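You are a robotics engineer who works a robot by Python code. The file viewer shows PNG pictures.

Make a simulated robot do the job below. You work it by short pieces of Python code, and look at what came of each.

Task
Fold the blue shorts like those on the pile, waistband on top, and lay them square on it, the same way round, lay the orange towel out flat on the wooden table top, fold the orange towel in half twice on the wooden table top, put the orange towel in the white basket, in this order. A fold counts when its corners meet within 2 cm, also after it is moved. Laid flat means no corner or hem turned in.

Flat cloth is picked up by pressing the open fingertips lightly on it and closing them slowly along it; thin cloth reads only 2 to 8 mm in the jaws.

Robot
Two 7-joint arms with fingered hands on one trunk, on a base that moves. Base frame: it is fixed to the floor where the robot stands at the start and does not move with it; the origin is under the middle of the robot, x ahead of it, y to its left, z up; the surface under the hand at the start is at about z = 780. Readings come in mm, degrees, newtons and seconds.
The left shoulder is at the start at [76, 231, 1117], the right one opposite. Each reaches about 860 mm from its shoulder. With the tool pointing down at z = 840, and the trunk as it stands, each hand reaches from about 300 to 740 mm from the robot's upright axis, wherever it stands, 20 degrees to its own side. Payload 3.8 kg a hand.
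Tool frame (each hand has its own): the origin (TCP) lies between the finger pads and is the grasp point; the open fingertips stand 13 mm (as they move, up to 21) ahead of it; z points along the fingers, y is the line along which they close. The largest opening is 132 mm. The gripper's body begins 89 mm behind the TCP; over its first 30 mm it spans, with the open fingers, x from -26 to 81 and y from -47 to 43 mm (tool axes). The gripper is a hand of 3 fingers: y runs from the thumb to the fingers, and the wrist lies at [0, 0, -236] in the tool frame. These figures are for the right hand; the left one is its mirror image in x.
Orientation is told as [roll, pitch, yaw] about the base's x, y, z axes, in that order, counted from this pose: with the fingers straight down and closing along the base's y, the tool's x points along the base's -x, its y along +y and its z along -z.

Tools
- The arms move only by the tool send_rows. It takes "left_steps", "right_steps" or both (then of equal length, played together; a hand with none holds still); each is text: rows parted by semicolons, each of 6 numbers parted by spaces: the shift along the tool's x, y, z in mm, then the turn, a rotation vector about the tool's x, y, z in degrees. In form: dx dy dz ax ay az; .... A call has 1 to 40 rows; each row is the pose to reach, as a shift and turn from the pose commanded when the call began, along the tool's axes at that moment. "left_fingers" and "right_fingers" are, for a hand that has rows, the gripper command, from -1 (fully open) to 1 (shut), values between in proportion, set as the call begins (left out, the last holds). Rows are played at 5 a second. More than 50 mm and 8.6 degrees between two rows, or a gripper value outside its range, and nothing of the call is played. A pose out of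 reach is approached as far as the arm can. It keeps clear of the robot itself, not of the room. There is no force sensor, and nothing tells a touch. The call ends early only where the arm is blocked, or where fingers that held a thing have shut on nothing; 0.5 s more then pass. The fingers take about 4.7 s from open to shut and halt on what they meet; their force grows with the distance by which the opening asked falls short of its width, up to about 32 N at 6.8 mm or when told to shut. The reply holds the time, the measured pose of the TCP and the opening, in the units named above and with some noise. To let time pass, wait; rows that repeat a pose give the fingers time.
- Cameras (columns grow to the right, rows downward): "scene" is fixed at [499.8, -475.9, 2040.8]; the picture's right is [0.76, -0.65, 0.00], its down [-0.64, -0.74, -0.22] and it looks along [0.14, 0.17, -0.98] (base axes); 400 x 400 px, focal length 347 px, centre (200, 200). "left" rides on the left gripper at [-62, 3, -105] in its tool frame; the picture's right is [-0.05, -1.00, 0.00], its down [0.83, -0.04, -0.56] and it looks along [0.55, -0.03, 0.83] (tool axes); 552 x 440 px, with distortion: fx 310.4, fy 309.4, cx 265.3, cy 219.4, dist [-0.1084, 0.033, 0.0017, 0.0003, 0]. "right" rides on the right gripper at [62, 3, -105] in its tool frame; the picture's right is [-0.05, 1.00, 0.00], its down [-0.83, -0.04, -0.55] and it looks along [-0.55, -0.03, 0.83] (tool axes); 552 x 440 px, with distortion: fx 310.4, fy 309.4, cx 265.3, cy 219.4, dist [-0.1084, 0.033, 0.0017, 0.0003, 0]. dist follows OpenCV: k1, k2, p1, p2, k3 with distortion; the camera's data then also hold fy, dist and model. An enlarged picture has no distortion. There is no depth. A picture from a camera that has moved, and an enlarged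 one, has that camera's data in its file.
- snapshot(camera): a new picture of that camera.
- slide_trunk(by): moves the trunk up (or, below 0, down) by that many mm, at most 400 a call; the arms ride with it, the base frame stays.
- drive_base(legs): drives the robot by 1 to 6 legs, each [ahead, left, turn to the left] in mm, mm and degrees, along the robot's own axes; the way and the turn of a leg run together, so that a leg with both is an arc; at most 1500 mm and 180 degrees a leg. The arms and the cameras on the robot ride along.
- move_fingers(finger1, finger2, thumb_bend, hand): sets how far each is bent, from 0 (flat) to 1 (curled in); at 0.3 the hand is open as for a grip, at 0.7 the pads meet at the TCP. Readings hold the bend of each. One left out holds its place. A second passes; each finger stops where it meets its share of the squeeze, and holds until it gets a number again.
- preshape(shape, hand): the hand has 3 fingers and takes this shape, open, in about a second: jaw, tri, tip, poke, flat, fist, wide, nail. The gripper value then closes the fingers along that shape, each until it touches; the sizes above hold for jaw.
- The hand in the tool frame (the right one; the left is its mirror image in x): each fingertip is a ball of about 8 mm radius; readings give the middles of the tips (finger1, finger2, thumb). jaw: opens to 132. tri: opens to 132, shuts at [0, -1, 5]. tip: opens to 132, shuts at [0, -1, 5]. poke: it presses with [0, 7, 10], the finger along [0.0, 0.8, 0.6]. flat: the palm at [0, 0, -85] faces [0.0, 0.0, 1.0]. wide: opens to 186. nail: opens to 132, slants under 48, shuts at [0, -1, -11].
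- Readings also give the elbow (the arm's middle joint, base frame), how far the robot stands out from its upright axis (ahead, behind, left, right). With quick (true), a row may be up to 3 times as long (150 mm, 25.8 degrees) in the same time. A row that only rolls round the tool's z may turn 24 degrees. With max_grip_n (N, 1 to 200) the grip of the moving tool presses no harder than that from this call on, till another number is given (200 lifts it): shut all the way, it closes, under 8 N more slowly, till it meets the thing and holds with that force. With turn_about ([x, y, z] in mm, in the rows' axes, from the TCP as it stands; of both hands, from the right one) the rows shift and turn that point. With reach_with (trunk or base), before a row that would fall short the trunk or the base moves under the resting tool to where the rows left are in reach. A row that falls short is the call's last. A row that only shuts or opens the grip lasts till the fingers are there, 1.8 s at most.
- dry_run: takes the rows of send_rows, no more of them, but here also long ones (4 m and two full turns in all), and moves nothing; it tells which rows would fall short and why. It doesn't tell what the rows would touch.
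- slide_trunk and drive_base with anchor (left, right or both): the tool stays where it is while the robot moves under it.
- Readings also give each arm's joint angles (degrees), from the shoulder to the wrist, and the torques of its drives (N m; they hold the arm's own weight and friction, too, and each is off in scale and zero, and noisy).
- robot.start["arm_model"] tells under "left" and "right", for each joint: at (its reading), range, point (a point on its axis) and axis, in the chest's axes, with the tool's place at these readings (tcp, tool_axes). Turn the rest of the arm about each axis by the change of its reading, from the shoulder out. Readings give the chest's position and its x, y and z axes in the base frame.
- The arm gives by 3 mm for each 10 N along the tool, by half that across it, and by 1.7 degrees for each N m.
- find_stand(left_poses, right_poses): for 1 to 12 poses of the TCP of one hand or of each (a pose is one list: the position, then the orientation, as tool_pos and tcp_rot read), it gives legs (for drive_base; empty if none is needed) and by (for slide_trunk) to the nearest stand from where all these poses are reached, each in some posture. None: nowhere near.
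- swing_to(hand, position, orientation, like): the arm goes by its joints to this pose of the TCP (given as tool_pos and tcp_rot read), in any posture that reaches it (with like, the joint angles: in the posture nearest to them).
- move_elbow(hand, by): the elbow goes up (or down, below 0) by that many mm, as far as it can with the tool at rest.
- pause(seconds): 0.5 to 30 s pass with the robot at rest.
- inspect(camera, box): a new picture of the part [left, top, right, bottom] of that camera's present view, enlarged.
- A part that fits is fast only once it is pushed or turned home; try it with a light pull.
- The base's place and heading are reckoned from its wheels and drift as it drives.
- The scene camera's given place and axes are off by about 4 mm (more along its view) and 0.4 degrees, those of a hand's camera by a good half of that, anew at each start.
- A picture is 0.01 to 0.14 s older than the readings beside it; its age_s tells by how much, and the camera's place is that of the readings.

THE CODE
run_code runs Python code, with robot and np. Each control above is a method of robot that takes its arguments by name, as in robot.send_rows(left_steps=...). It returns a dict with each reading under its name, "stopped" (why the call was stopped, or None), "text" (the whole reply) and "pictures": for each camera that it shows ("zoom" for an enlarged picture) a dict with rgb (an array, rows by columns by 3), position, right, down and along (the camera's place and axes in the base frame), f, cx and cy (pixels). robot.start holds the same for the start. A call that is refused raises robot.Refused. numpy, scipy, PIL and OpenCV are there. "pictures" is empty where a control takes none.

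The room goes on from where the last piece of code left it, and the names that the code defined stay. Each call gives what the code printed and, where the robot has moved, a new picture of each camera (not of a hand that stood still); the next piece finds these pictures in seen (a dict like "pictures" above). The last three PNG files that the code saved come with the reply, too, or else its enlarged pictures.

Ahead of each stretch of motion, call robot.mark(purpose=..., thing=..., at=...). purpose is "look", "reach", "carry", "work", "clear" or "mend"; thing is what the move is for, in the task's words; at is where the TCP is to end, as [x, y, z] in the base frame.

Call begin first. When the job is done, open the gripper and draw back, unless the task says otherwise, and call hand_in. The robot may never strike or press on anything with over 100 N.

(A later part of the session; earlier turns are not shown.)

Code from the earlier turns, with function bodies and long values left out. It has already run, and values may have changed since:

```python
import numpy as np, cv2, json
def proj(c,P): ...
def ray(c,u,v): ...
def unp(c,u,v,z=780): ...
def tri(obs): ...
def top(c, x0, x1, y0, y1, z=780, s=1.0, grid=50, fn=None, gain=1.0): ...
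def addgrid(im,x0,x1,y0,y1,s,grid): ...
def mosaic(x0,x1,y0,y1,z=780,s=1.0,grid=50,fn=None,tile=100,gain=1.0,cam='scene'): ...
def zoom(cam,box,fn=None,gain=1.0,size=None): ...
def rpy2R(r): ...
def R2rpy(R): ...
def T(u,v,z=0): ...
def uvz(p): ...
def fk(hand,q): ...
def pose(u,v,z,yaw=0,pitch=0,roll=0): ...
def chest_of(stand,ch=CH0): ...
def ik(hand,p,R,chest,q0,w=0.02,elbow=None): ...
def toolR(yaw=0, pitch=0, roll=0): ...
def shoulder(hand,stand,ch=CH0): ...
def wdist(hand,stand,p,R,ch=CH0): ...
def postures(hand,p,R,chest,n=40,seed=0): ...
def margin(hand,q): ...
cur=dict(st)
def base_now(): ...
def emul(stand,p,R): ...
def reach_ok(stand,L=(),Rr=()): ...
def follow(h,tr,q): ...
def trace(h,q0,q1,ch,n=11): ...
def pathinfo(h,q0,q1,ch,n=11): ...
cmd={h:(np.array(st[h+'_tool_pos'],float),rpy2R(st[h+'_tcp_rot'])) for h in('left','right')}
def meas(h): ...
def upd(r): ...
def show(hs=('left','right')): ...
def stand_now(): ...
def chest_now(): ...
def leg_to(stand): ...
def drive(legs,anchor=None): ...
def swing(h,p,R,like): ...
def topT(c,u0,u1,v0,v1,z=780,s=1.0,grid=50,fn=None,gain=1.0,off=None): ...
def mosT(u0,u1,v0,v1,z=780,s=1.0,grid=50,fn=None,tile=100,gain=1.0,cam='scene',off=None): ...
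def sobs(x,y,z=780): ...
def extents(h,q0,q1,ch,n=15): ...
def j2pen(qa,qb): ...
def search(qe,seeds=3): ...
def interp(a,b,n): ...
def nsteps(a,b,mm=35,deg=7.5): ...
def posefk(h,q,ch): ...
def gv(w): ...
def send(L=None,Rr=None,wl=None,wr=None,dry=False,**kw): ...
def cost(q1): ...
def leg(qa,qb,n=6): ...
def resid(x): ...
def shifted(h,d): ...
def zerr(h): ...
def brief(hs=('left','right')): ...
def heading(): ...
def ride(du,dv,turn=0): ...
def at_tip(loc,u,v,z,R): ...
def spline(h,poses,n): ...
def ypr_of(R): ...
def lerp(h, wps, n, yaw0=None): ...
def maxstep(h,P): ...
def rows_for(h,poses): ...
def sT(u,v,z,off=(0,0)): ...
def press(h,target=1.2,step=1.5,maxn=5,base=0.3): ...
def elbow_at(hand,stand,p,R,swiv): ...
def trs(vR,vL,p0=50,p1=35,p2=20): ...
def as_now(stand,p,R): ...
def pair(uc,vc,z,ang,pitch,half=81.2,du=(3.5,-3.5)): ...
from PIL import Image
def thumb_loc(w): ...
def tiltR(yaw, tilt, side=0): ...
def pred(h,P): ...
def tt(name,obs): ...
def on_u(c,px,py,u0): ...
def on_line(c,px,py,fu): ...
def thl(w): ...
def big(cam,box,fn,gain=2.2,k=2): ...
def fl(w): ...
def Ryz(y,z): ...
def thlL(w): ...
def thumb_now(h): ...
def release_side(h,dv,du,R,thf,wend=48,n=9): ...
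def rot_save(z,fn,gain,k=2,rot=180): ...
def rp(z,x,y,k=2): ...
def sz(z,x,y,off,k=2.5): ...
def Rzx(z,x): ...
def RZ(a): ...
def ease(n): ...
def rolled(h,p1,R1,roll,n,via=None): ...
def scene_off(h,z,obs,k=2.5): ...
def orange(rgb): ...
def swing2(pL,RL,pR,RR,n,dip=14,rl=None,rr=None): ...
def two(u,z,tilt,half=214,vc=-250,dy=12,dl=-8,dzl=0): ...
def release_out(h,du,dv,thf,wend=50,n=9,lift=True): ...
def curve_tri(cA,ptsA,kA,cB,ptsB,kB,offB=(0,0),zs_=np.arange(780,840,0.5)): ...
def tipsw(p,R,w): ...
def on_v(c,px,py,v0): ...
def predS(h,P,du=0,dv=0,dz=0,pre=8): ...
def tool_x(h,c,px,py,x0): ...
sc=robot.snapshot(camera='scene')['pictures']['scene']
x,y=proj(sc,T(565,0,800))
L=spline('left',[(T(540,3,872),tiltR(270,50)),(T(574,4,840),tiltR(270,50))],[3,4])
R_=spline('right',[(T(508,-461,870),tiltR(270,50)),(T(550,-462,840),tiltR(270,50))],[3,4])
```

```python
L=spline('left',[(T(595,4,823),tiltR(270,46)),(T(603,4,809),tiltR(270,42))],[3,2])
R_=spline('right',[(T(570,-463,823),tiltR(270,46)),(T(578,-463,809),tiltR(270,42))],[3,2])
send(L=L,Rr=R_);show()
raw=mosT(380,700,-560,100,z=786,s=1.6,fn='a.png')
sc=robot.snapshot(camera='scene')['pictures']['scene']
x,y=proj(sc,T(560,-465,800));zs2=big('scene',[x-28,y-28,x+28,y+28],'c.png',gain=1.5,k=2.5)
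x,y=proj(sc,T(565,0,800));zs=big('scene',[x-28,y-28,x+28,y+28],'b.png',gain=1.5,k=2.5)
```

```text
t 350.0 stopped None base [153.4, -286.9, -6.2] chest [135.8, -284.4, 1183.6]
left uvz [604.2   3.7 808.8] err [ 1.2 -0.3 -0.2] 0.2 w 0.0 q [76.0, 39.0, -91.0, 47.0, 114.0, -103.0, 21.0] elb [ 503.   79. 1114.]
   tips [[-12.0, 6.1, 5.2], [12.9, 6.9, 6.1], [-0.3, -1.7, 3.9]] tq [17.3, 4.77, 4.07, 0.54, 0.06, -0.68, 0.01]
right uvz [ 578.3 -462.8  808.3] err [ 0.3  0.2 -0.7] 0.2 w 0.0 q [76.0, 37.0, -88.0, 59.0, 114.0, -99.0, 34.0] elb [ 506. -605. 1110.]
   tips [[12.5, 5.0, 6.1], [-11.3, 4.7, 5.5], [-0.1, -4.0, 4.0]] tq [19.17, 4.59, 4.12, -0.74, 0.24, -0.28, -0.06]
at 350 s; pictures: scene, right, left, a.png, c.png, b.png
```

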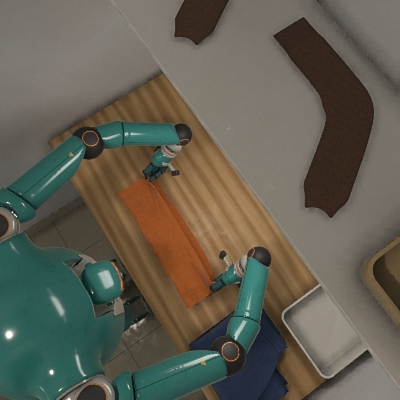

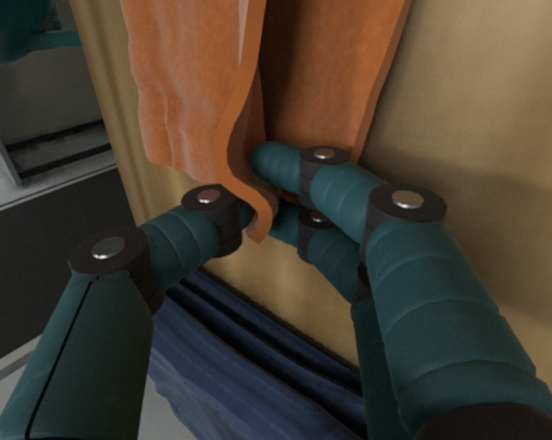

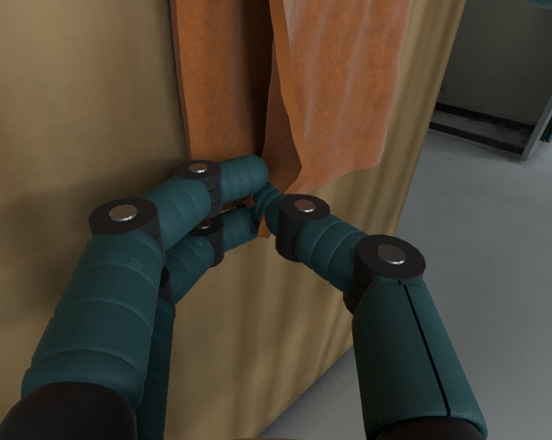

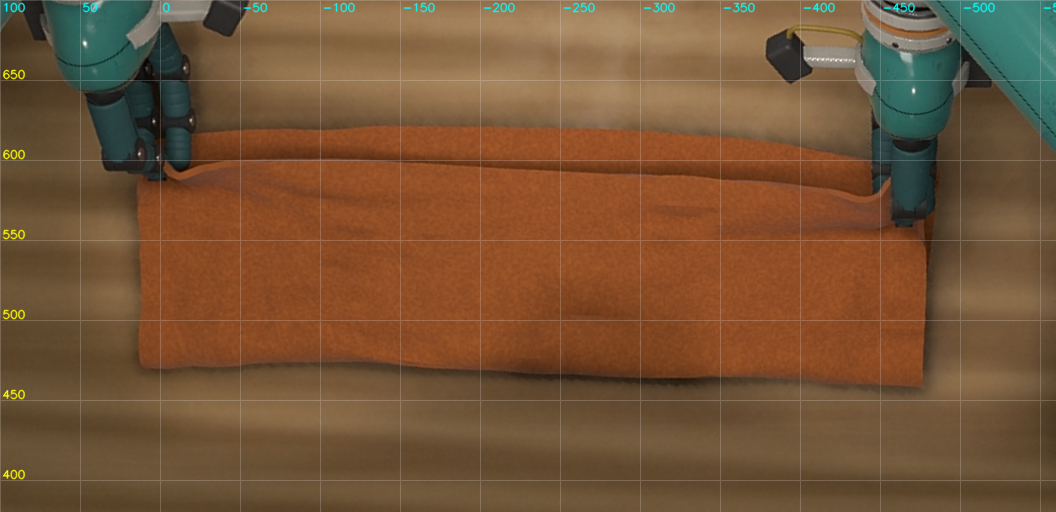

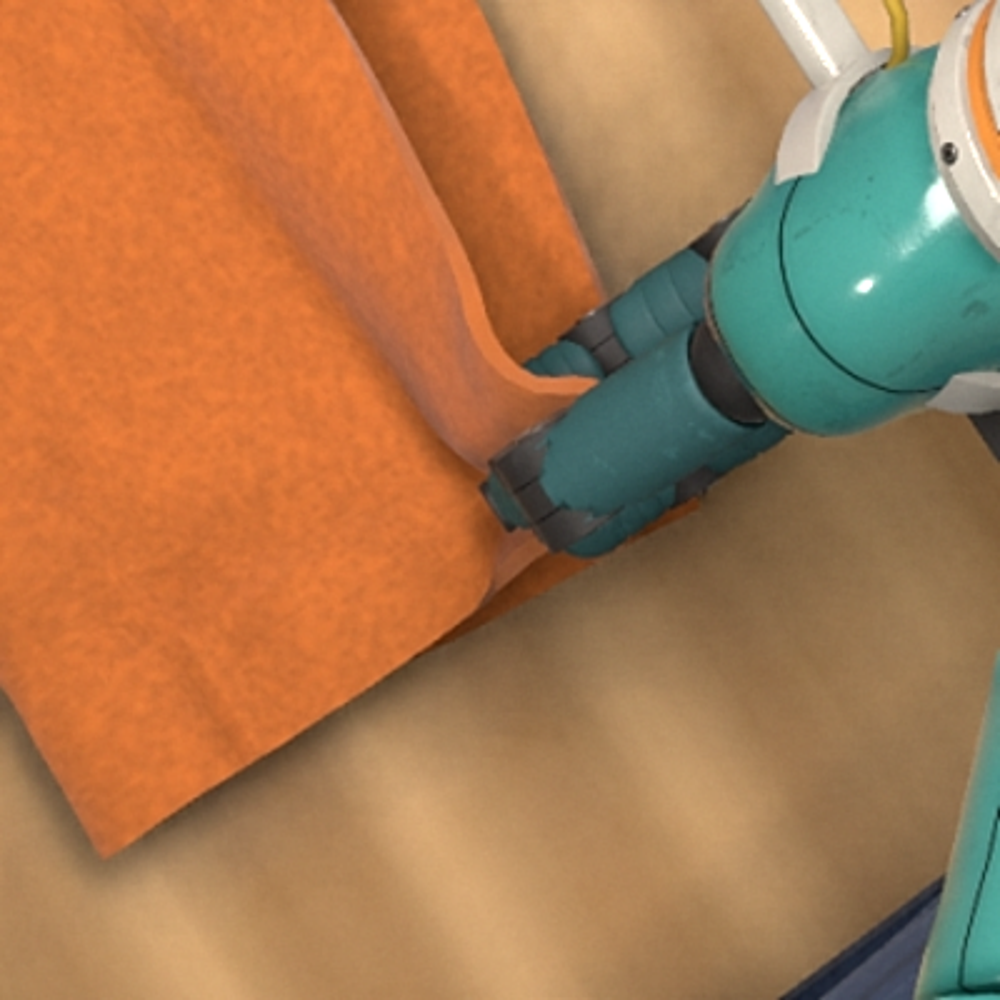

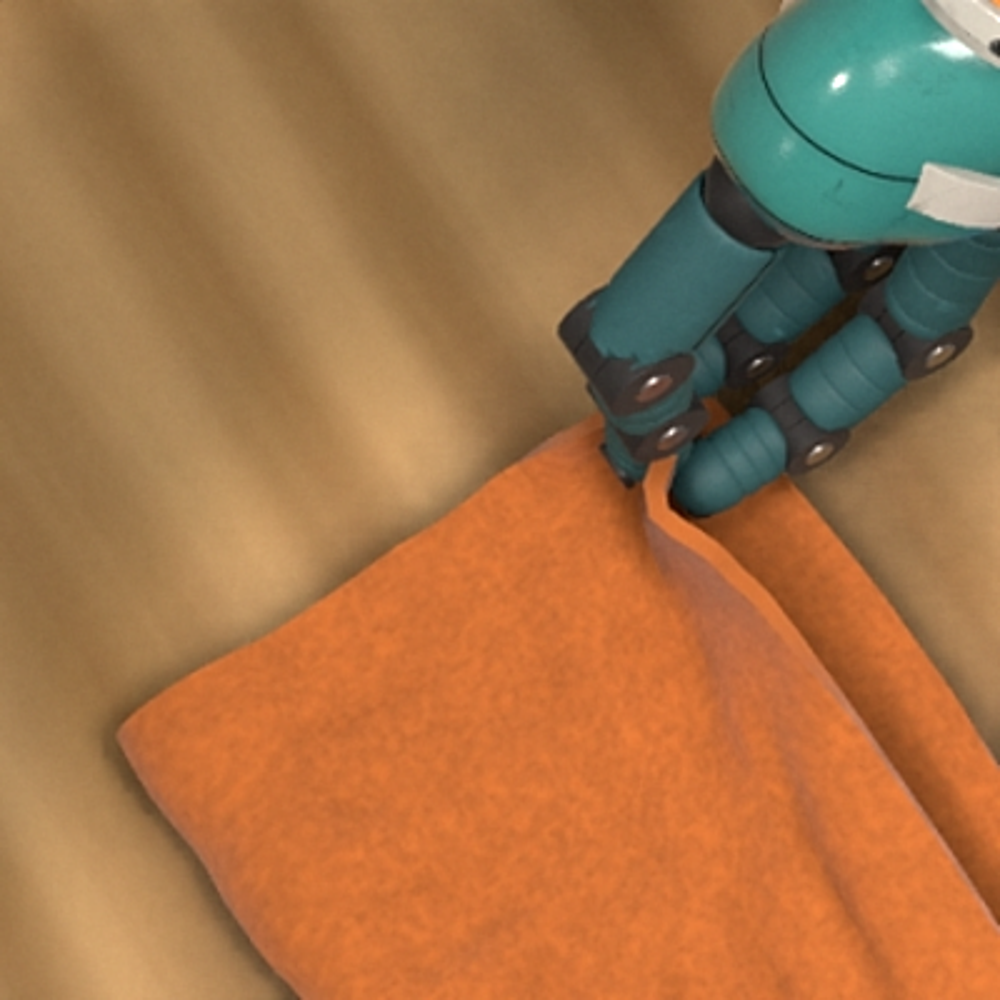

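```python
def fing_now(h):
    p,R=cmd[h];t=np.array(cur[h+'_fingertips']);return uvz(p+R@t[:2].mean(0))
fL=fing_now('left');fR=fing_now('right');print(fL,fR)
L=[];R_=[]
for i in range(1,10):
    w=min(46,5.6*i-2);t=np.interp(i,[0,1,9],[42,41,12]);du=np.interp(i,[0,1,9],[0,2,56]);dz=np.interp(i,[0,9],[0,1])
    L.append(at_tip(fl(w),fL[0]+du,fL[1]+0.3*i,fL[2]+dz,tiltR(270,t)));R_.append(at_tip(fl(w),fR[0]+du*1.1,fR[1]-0.6*i,fR[2]+dz,tiltR(270,t)))
    print(np.round(tipsw(*R_[-1],w)).tolist())
robot.mark(purpose='clear',thing='orange towel',at=L[-1][0].tolist())
send(L=L,Rr=R_,wl=46,wr=46);show()
raw=mosT(380,700,-560,100,z=786,s=1.6,fn='a.png')
zl=big('left',[150,80,390,300],'b.png',gain=1.5,k=2);zr=big('right',[150,80,390,300],'c.png',gain=1.5,k=2)
```

```text
[604.04985344   4.45       800.45188279] [ 577.72329489 -462.4         801.44447657]
[[565.0, -463.0, 815.0], [580.0, -463.0, 802.0]]
[[567.0, -463.0, 818.0], [587.0, -464.0, 802.0]]
[[569.0, -464.0, 819.0], [595.0, -464.0, 802.0]]
[[571.0, -464.0, 821.0], [602.0, -465.0, 802.0]]
[[572.0, -465.0, 821.0], [610.0, -465.0, 802.0]]
[[573.0, -466.0, 821.0], [617.0, -466.0, 802.0]]
[[574.0, -466.0, 820.0], [624.0, -467.0, 802.0]]
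[[575.0, -467.0, 819.0], [632.0, -467.0, 802.0]]
[[578.0, -467.0, 816.0], [639.0, -468.0, 802.0]]
t 352.2 stopped None base [153.4, -286.9, -6.2] chest [136.1, -284.4, 1183.3]
left uvz [632.    7.3 812.8] err [0.8 0.1 0.3] 0.2 w 47.0 q [79.0, 59.0, -90.0, 85.0, 99.0, -74.0, 40.0] elb [ 464.  170. 1171.]
   tips [[-11.4, 31.5, 4.4], [10.9, 31.5, 5.3], [-0.2, -32.1, 4.6]] tq [14.81, 4.92, 6.29, 0.87, 0.23, -0.01, 0.02]
right uvz [ 610.7 -468.5  813.5] err [ 0.2 -0.7  0. ] 0.4 w 46.6 q [79.0, 53.0, -88.0, 92.0, 95.0, -74.0, 52.0] elb [ 481. -679. 1161.]
   tips [[11.7, 30.8, 4.9], [-11.8, 30.8, 5.0], [-0.4, -31.5, 4.0]] tq [17.14, 4.29, 5.51, -0.17, 0.17, 0.1, -0.03]
at 352 s; pictures: scene, right, left, a.png, b.png, c.png
```

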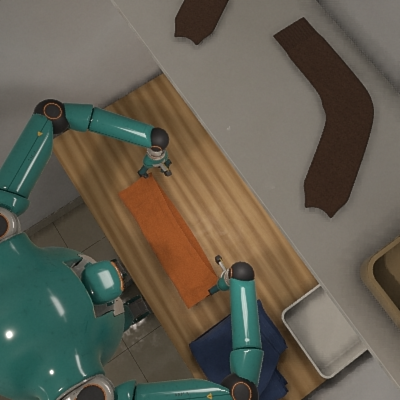

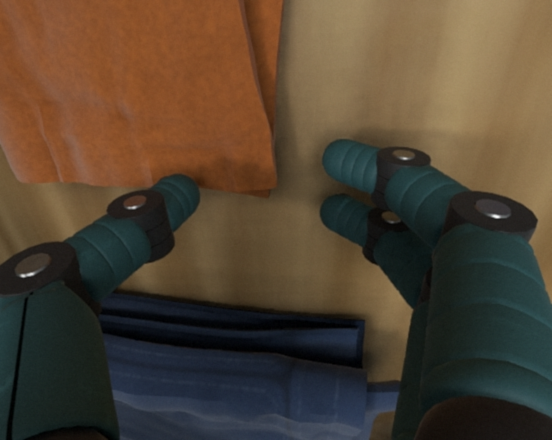

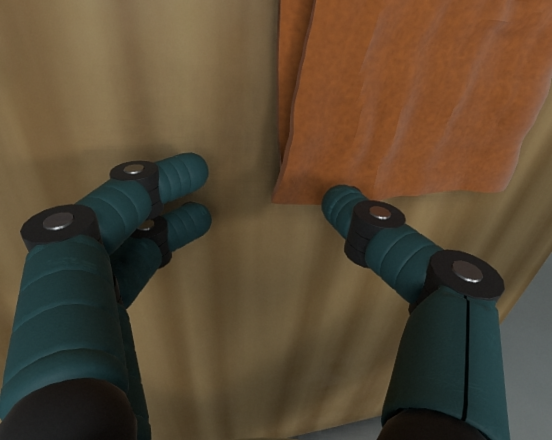

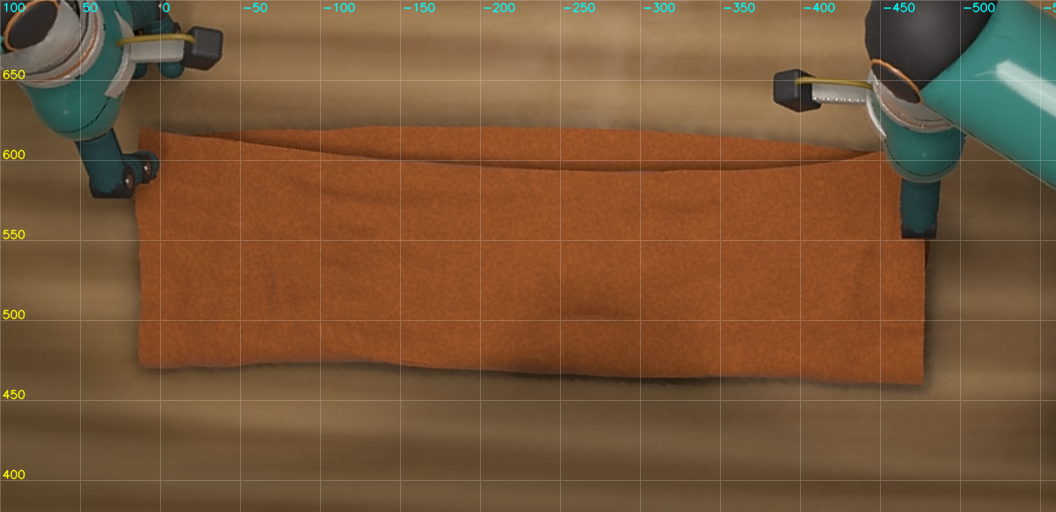

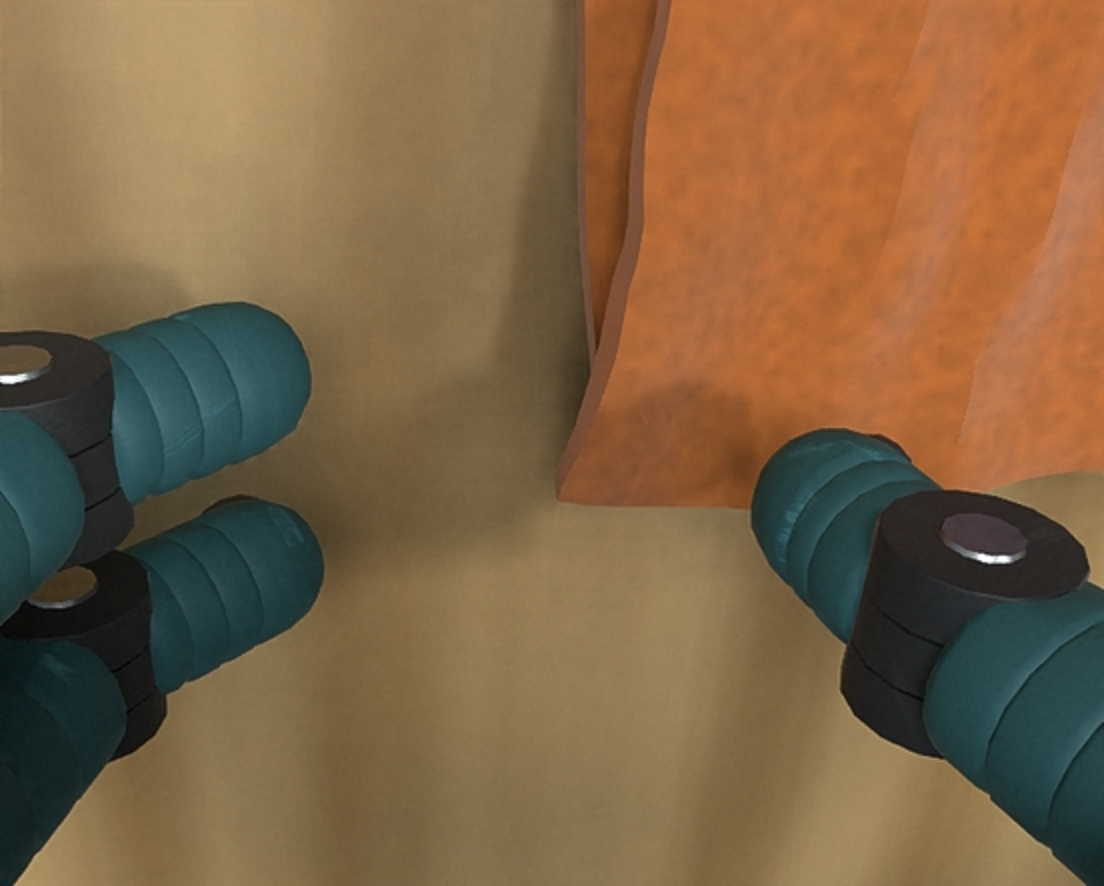

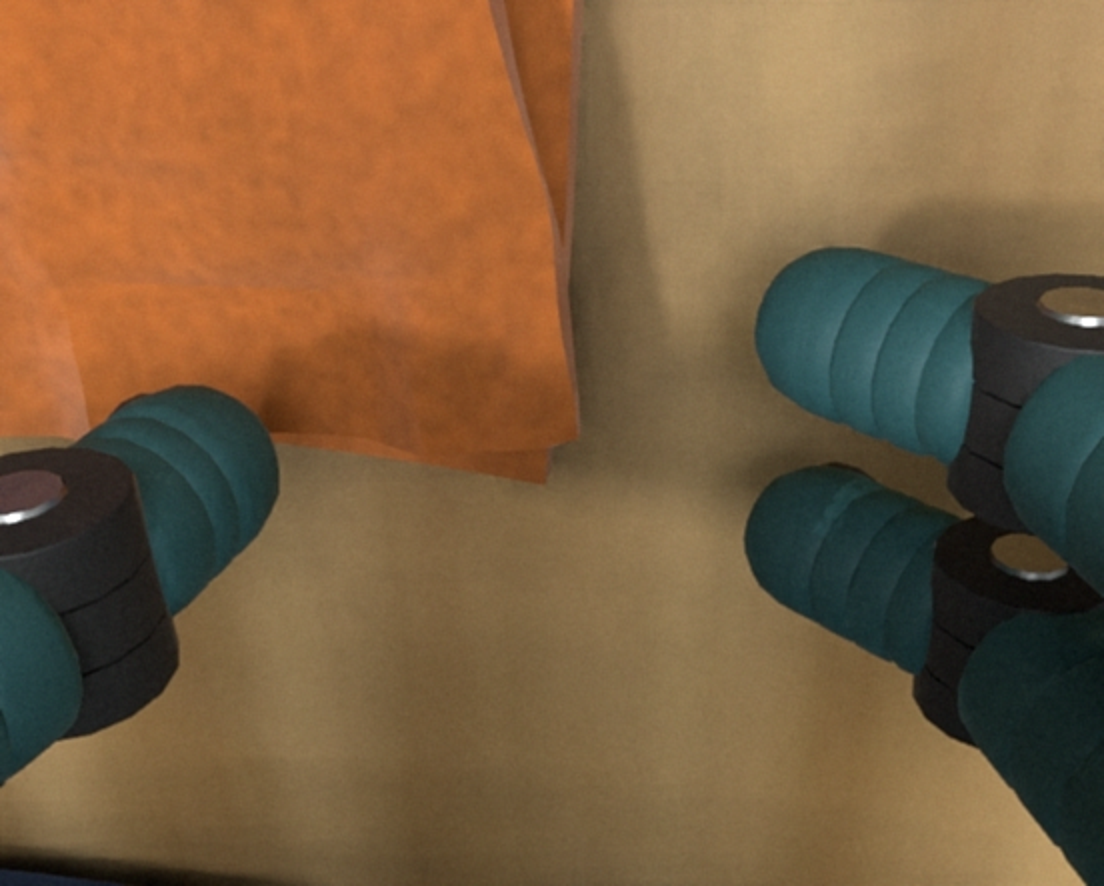

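```python
L=spline('left',[(T(625,-5,850),tiltR(265,10)),(T(570,-230,895),tiltR(222,8)),(T(537,-420,872),tiltR(186,6)),(T(535,-450,845),tiltR(180,6))],[3,7,6,3])
R_=spline('right',[(T(605,-475,860),tiltR(270,10)),(T(560,-570,935),tiltR(270,4)),(T(510,-680,955),tiltR(270,0))],[3,5,6])
print(maxstep('left',L),maxstep('right',R_));pred('left',L);pred('right',R_)
F=L+[(T(535,-453,797),tiltR(180,6)),(T(535,-435,797),tiltR(180,12))]
c0=cmd['left'];cmd['left']=F[-1]
F+=spline('left',[(T(536,-400,900),tiltR(180,0)),(T(538,-260,985),tiltR(180,-25)),(T(542,-120,930),tiltR(180,-50)),(T(545,-35,812),tiltR(180,-55))],[4,5,5,5]);cmd['left']=c0
print('fold');ch=chest_now();o=follow('left',[(ch,p,R) for p,R in F],np.array(cur['left_joint angles'],float))
for (q,e,pts),(p,R) in list(zip(o,F))[19::2]: print(uvz(p).round(),q.round(),round(e,1),'elb',uvz(pts[3]).round())
```

```text
(np.float64(42.0), np.float64(6.1)) (np.float64(30.4), np.float64(1.2))
left [630.   5. 827.] [ 80.  60. -90.  88.  98. -74.  40.] 0.0 elb [ 462.  173. 1179.]
left [620. -18. 859.] [ 84.  61. -89.  95.  97. -77.  38.] 0.0 elb [ 462.  172. 1198.]
left [ 596. -115.  884.] [ 89.  51. -88. 102.  95. -80.  37.] 0.0 elb [ 496.  121. 1205.]
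left [ 570. -230.  895.] [ 94.  35. -87.  99.  95. -82.  34.] 0.0 elb [ 528.   28. 1204.]
left [ 549. -338.  888.] [ 97.  17. -86.  87.  93. -83.  23.] 0.0 elb [ 530.  -75. 1192.]
left [ 537. -420.  872.] [ 99.   2. -86.  72.  92. -82.   5.] 0.0 elb [ 508. -155. 1177.]
left [ 535. -450.  845.] [ 98.  -6. -88.  62.  91. -81.  -3.] 0.0 elb [ 489. -190. 1157.]
left [ 535. -450.  845.] [ 98.  -6. -88.  62.  91. -81.  -3.] 0.0 elb [ 489. -190. 1157.]
right [ 610. -469.  829.] [ 80.  55. -88.  94.  96. -75.  53.] 0.0 elb [ 479. -683. 1170.]
right [ 605. -475.  860.] [ 83.  59. -87.  99.  97. -77.  55.] 0.0 elb [ 470. -697. 1190.]
right [ 591. -502.  895.] [ 84.  67. -85. 107.  97. -77.  56.] 0.0 elb [ 445. -727. 1215.]
right [ 570. -549.  926.] [ 85.  78. -84. 115.  97. -77.  53.] 0.0 elb [ 399. -764. 1240.]
right [ 551. -589.  940.] [ 84.  87. -84. 119.  97. -76.  49.] 0.0 elb [ 356. -787. 1255.]
right [ 534. -626.  949.] [ 83.  95. -84. 122.  98. -75.  43.] 0.0 elb [ 316. -802. 1267.]
right [ 518. -662.  954.] [ 82. 102. -84. 123.  98. -73.  37.] 0.0 elb [ 276. -811. 1277.]
right [ 510. -680.  955.] [ 81. 106. -85. 123.  98. -72.  34.] 0.0 elb [ 258. -813. 1282.]
fold
[ 535. -453.  797.] [ 93. -10. -91.  55.  88. -77.  -6.] 0.0 elb [ 476. -201. 1128.]
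[ 535. -432.  826.] [ 96.  -6. -90.  61.  90. -82.  -3.] 0.0 elb [ 489. -187. 1148.]
[ 536. -413.  878.] [ 98.   6. -86.  78.  90. -80.   2.] 0.0 elb [ 516. -134. 1180.]
[ 536. -382.  922.] [ 98.  19. -81.  94.  90. -77.   5.] 0.0 elb [ 532.  -65. 1200.]
[ 537. -323.  965.] [ 94.  36. -75. 111.  90. -72.   4.] 0.0 elb [ 526.   36. 1210.]
[ 538. -260.  985.] [ 86.  54. -70. 122.  93. -64.  -4.] 0.0 elb [ 488.  135. 1203.]
[ 540. -201.  973.] [ 73.  68. -66. 126.  98. -53. -21.] 0.0 elb [ 426.  211. 1185.]
[ 541. -144.  945.] [ 57.  78. -60. 123. 113. -45. -48.] 0.0 elb [ 361.  256. 1167.]
[543. -99. 913.] [ 44.  80. -54. 116. 126. -45. -71.] 0.0 elb [ 325.  271. 1147.]
[544. -63. 868.] [ 36.  78. -52. 108. 132. -48. -85.] 0.0 elb [ 309.  273. 1123.]
[545. -35. 812.] [ 30.  73. -51.  96. 135. -52. -97.] 0.0 elb [ 303.  266. 1086.]
at 352 s; pictures: none, as the robot has not moved
```

```python
r=robot.dry_run(left_steps=rows_for('left',L+[(T(535,-453,797),tiltR(180,6))]),right_steps=rows_for('right',R_+[R_[-1]]*6));print(r['text'])
if r['text'].startswith('every row'):
    robot.mark(purpose='reach',thing='orange towel',at=T(535,-453,797).tolist())
    send(L=L,Rr=R_,wl=54);show()
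    raw=mosT(380,700,-560,100,z=786,s=1.6,fn='a.png')
    mosT(440,640,-550,-350,z=786,s=4.5,fn='b.png',cam='left',grid=20,gain=1.4,tile=150);
```

```text
every row is in reach
left fingertips at the last pose, as now bent (base frame): [[466.0, -540.0, 789.0], [489.0, -542.0, 789.0], [485.0, -479.0, 796.0]]
right fingertips at the last pose, as now bent (base frame): [[462.0, -725.0, 950.0], [460.0, -749.0, 950.0], [398.0, -730.0, 951.0]]
t 356.5 stopped None base [153.4, -286.9, -6.2] chest [135.8, -284.3, 1183.6]
left uvz [ 535.4 -450.4  844.8] err [ 0.4 -0.4 -0.2] 0.2 w 54.1 q [97.0, -6.0, -87.0, 61.0, 89.0, -82.0, -4.0] elb [ 488. -190. 1153.]
   tips [[-12.6, 35.3, 5.0], [12.0, 34.2, 4.5], [-0.1, -35.7, 4.2]] tq [14.21, 2.5, 5.11, 0.75, 0.01, -0.19, 0.03]
right uvz [ 509.6 -679.6  954.6] err [-0.4  0.4 -0.4] 0.2 w 46.6 q [79.0, 106.0, -83.0, 123.0, 98.0, -72.0, 34.0] elb [ 258. -813. 1281.]
   tips [[11.7, 30.8, 4.9], [-11.8, 30.8, 5.0], [-0.4, -31.5, 4.0]] tq [7.84, 4.23, 4.95, -0.86, 0.05, 0.14, -0.02]
at 356 s; pictures: scene, right, left, a.png, b.png
```

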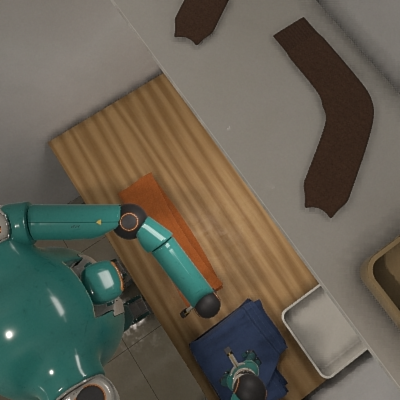

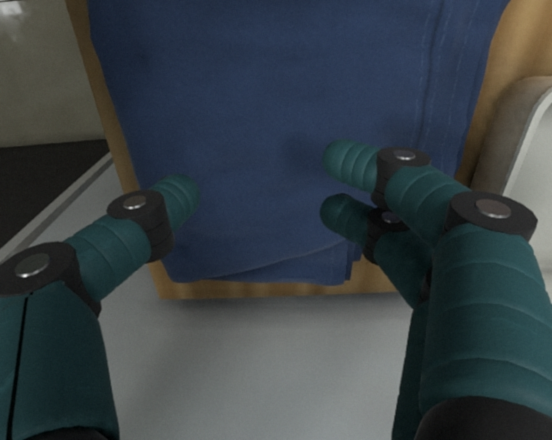

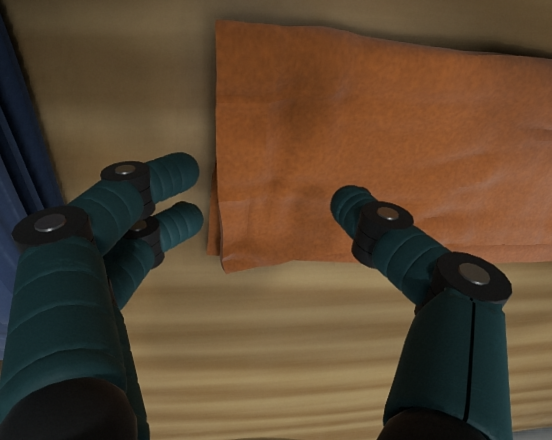

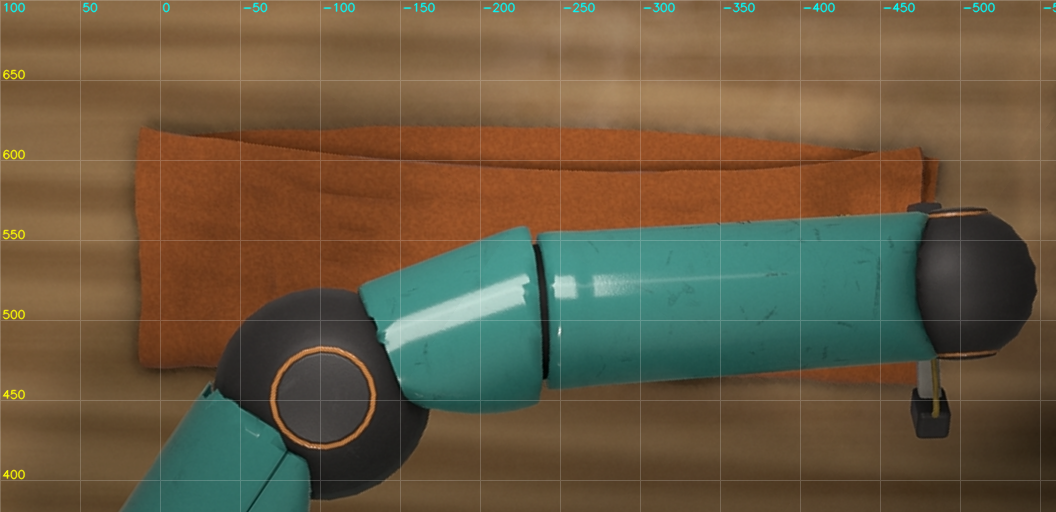

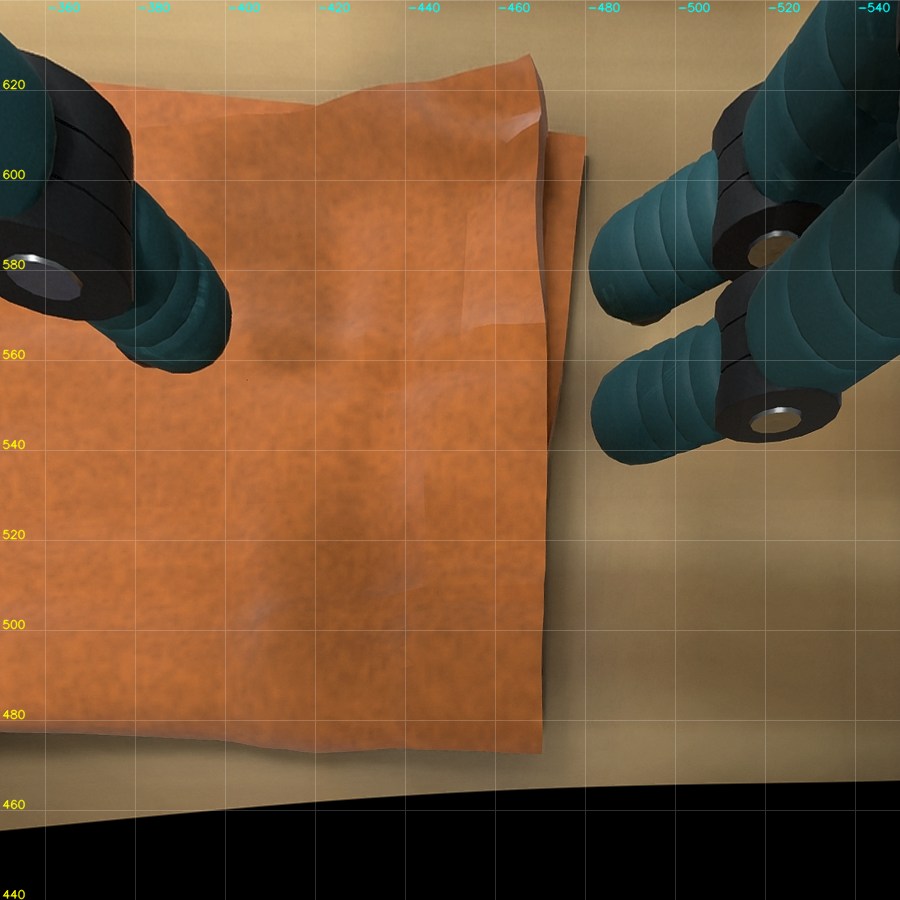

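```python
L=spline('left',[(T(543,-449,812),tiltR(180,6)),(T(544,-449,795.3),tiltR(180,6))],[3,4])
robot.mark(purpose='reach',thing='orange towel',at=L[-1][0].tolist())
send(L=L);show(['left']);press('left',1.0,base=0)
zl=big('left',[130,80,400,320],'b.png',gain=1.6,k=2)
```

```text
t 358.1 stopped None base [153.4, -286.9, -6.2] chest [136.2, -284.5, 1183.3]
left uvz [ 544.7 -448.7  796. ] err [0.7 0.3 0.7] 0.2 w 54.1 q [93.0, -10.0, -91.0, 53.0, 88.0, -78.0, -8.0] elb [ 477. -199. 1126.]
   tips [[-12.6, 35.3, 5.0], [12.0, 34.2, 4.5], [-0.1, -35.7, 4.2]] tq [13.45, 1.28, 4.55, 0.8, -0.13, -0.13, 0.03]
left z 794.5 err 1.0 [13.18, 2.21, 4.45, 1.48]
at 358 s; pictures: scene, left, b.png
```

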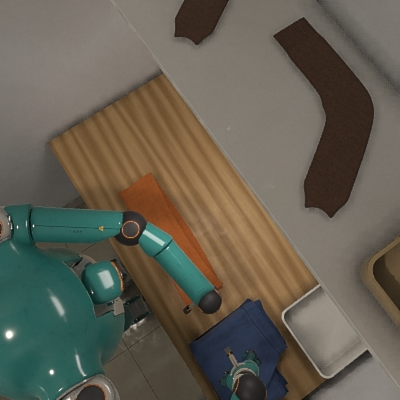

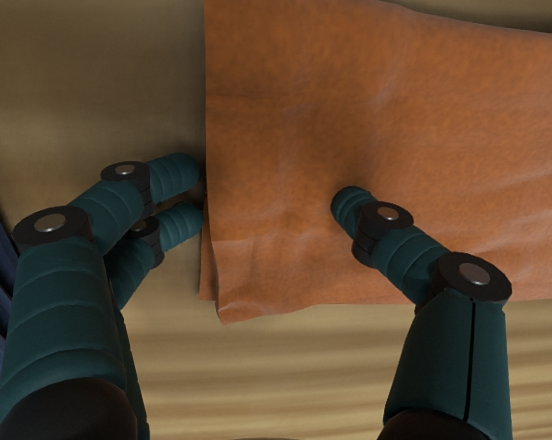

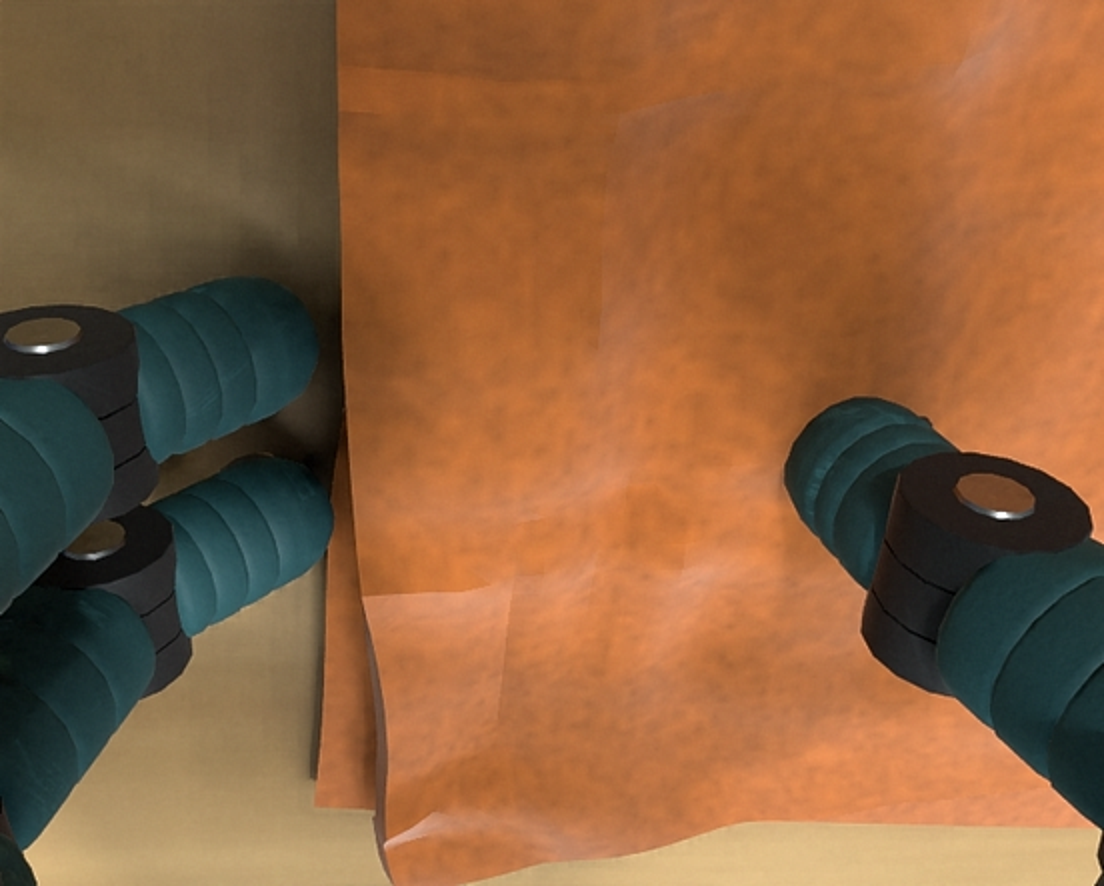

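```python
f0=fing_now('left');print(f0)
L=[]
for i in range(1,11):
    w=max(8,54-5.6*i);s=(54-w)/46
    L.append(at_tip(fl(w),544,f0[1]+36*s,f0[2],tiltR(180,np.interp(i,[0,6,10],[6,11,11]))))
robot.mark(purpose='reach',thing='orange towel',at=L[-1][0].tolist())
send(L=L,wl=0);show(['left'])
zl=big('left',[130,60,400,320],'b.png',gain=1.6,k=2)
sc=robot.snapshot(camera='scene')['pictures']['scene']
x,y=proj(sc,T(560,-440,790));zs2=big('scene',[x-28,y-28,x+28,y+28],'c.png',gain=1.5,k=2.5)
```

```text
[ 543.7        -483.06312566  786.1436569 ]
t 360.8 stopped None base [153.4, -286.9, -6.2] chest [136.0, -284.6, 1183.3]
left uvz [ 544.6 -437.8  794.9] err [ 0.6 -1.1  1.9] 0.3 w 3.5 q [93.0, -12.0, -92.0, 50.0, 89.0, -81.0, -9.0] elb [ 469. -209. 1125.]
   tips [[-12.0, 9.8, 6.9], [12.6, 11.1, 5.5], [-0.3, -15.7, 4.1]] tq [12.04, 1.85, 3.07, 0.79, -0.09, -0.4, -0.01]
at 361 s; pictures: scene, left, b.png, c.png
```

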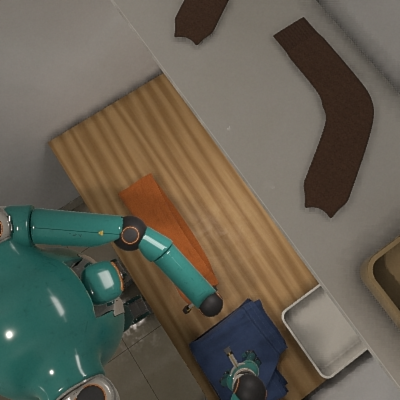

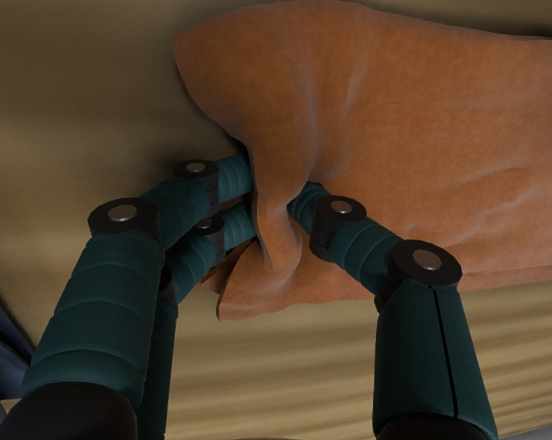

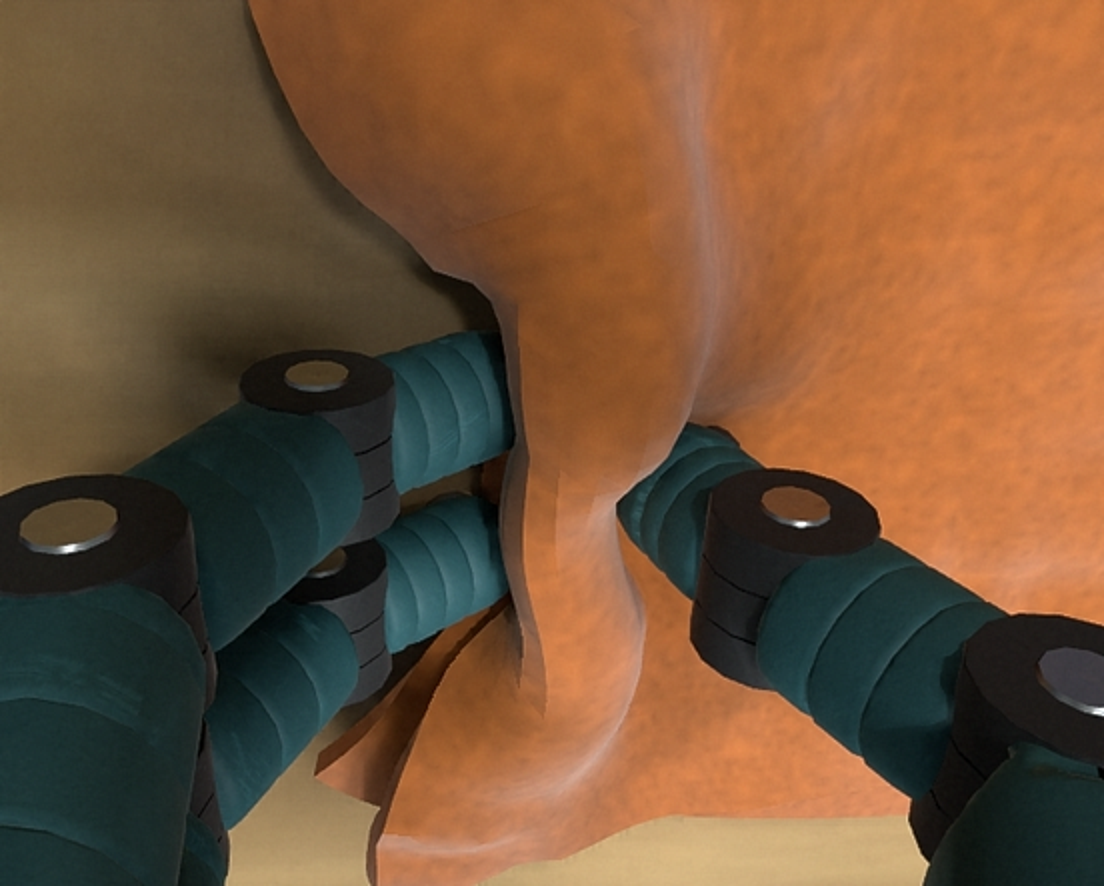

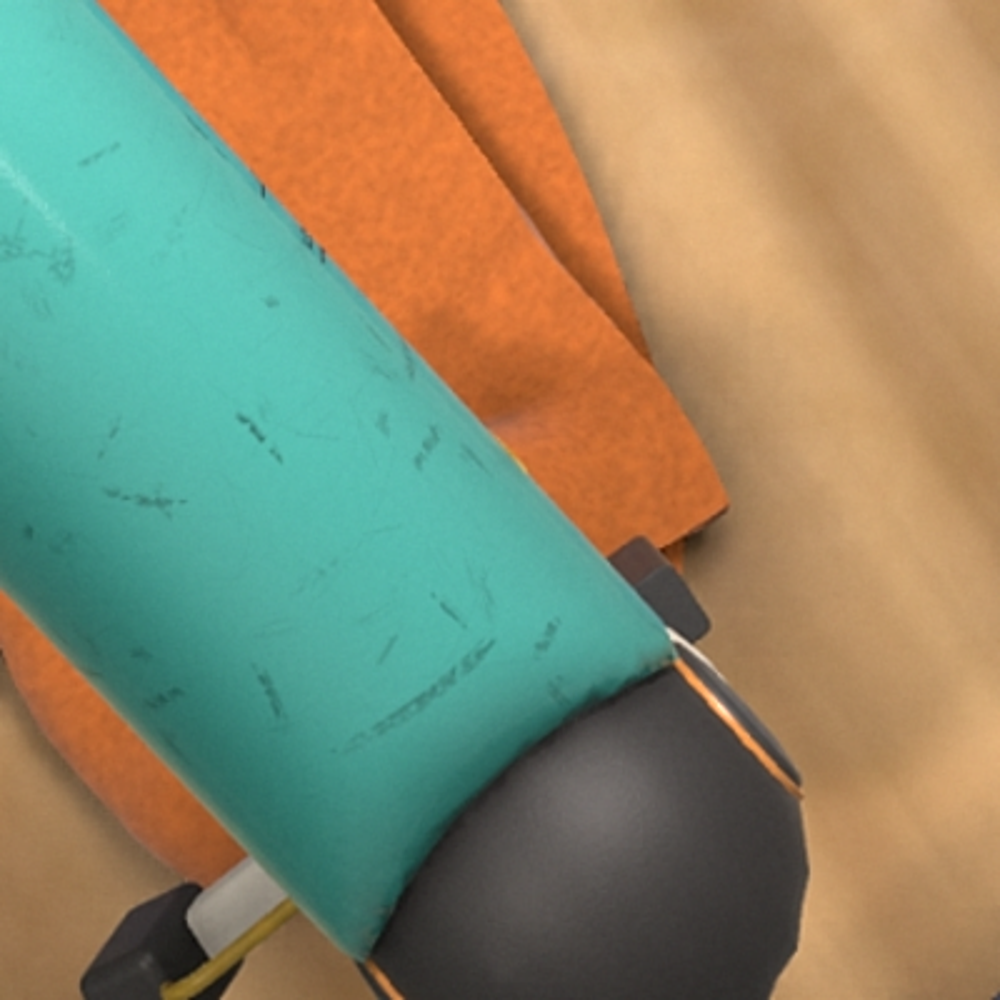

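```python
L=spline('left',[(T(544,-432,820),tiltR(180,8)),(T(544,-415,872),tiltR(180,0))],[3,4])
robot.mark(purpose='work',thing='orange towel',at=T(548,-20,815).tolist())
send(L=L);show(['left'])
cl=seen['left'] if 'left' in seen else None
c=robot.snapshot(camera='left')['pictures']['left']
Image.fromarray(np.clip(c['rgb']*1.5,0,255).astype(np.uint8)).resize((1104,880),Image.BICUBIC).save('b.png')
sc=robot.snapshot(camera='scene')['pictures']['scene']
x,y=proj(sc,T(560,-420,820));zs2=big('scene',[x-36,y-36,x+36,y+36],'c.png',gain=1.5,k=2.5)
```

```text
t 363.2 stopped None base [153.4, -286.9, -6.2] chest [135.8, -284.5, 1183.5]
left uvz [ 544.7 -414.9  872.6] err [0.7 0.1 0.6] 0.2 w 2.7 q [97.0, 7.0, -86.0, 79.0, 89.0, -77.0, 1.0] elb [ 518. -124. 1175.]
   tips [[-12.4, 7.1, 5.6], [11.0, 6.3, 5.0], [0.5, -12.8, 3.0]] tq [14.78, 2.81, 5.96, 1.01, -0.05, 0.07, 0.01]
at 364 s; pictures: scene, left, b.png, c.png
```

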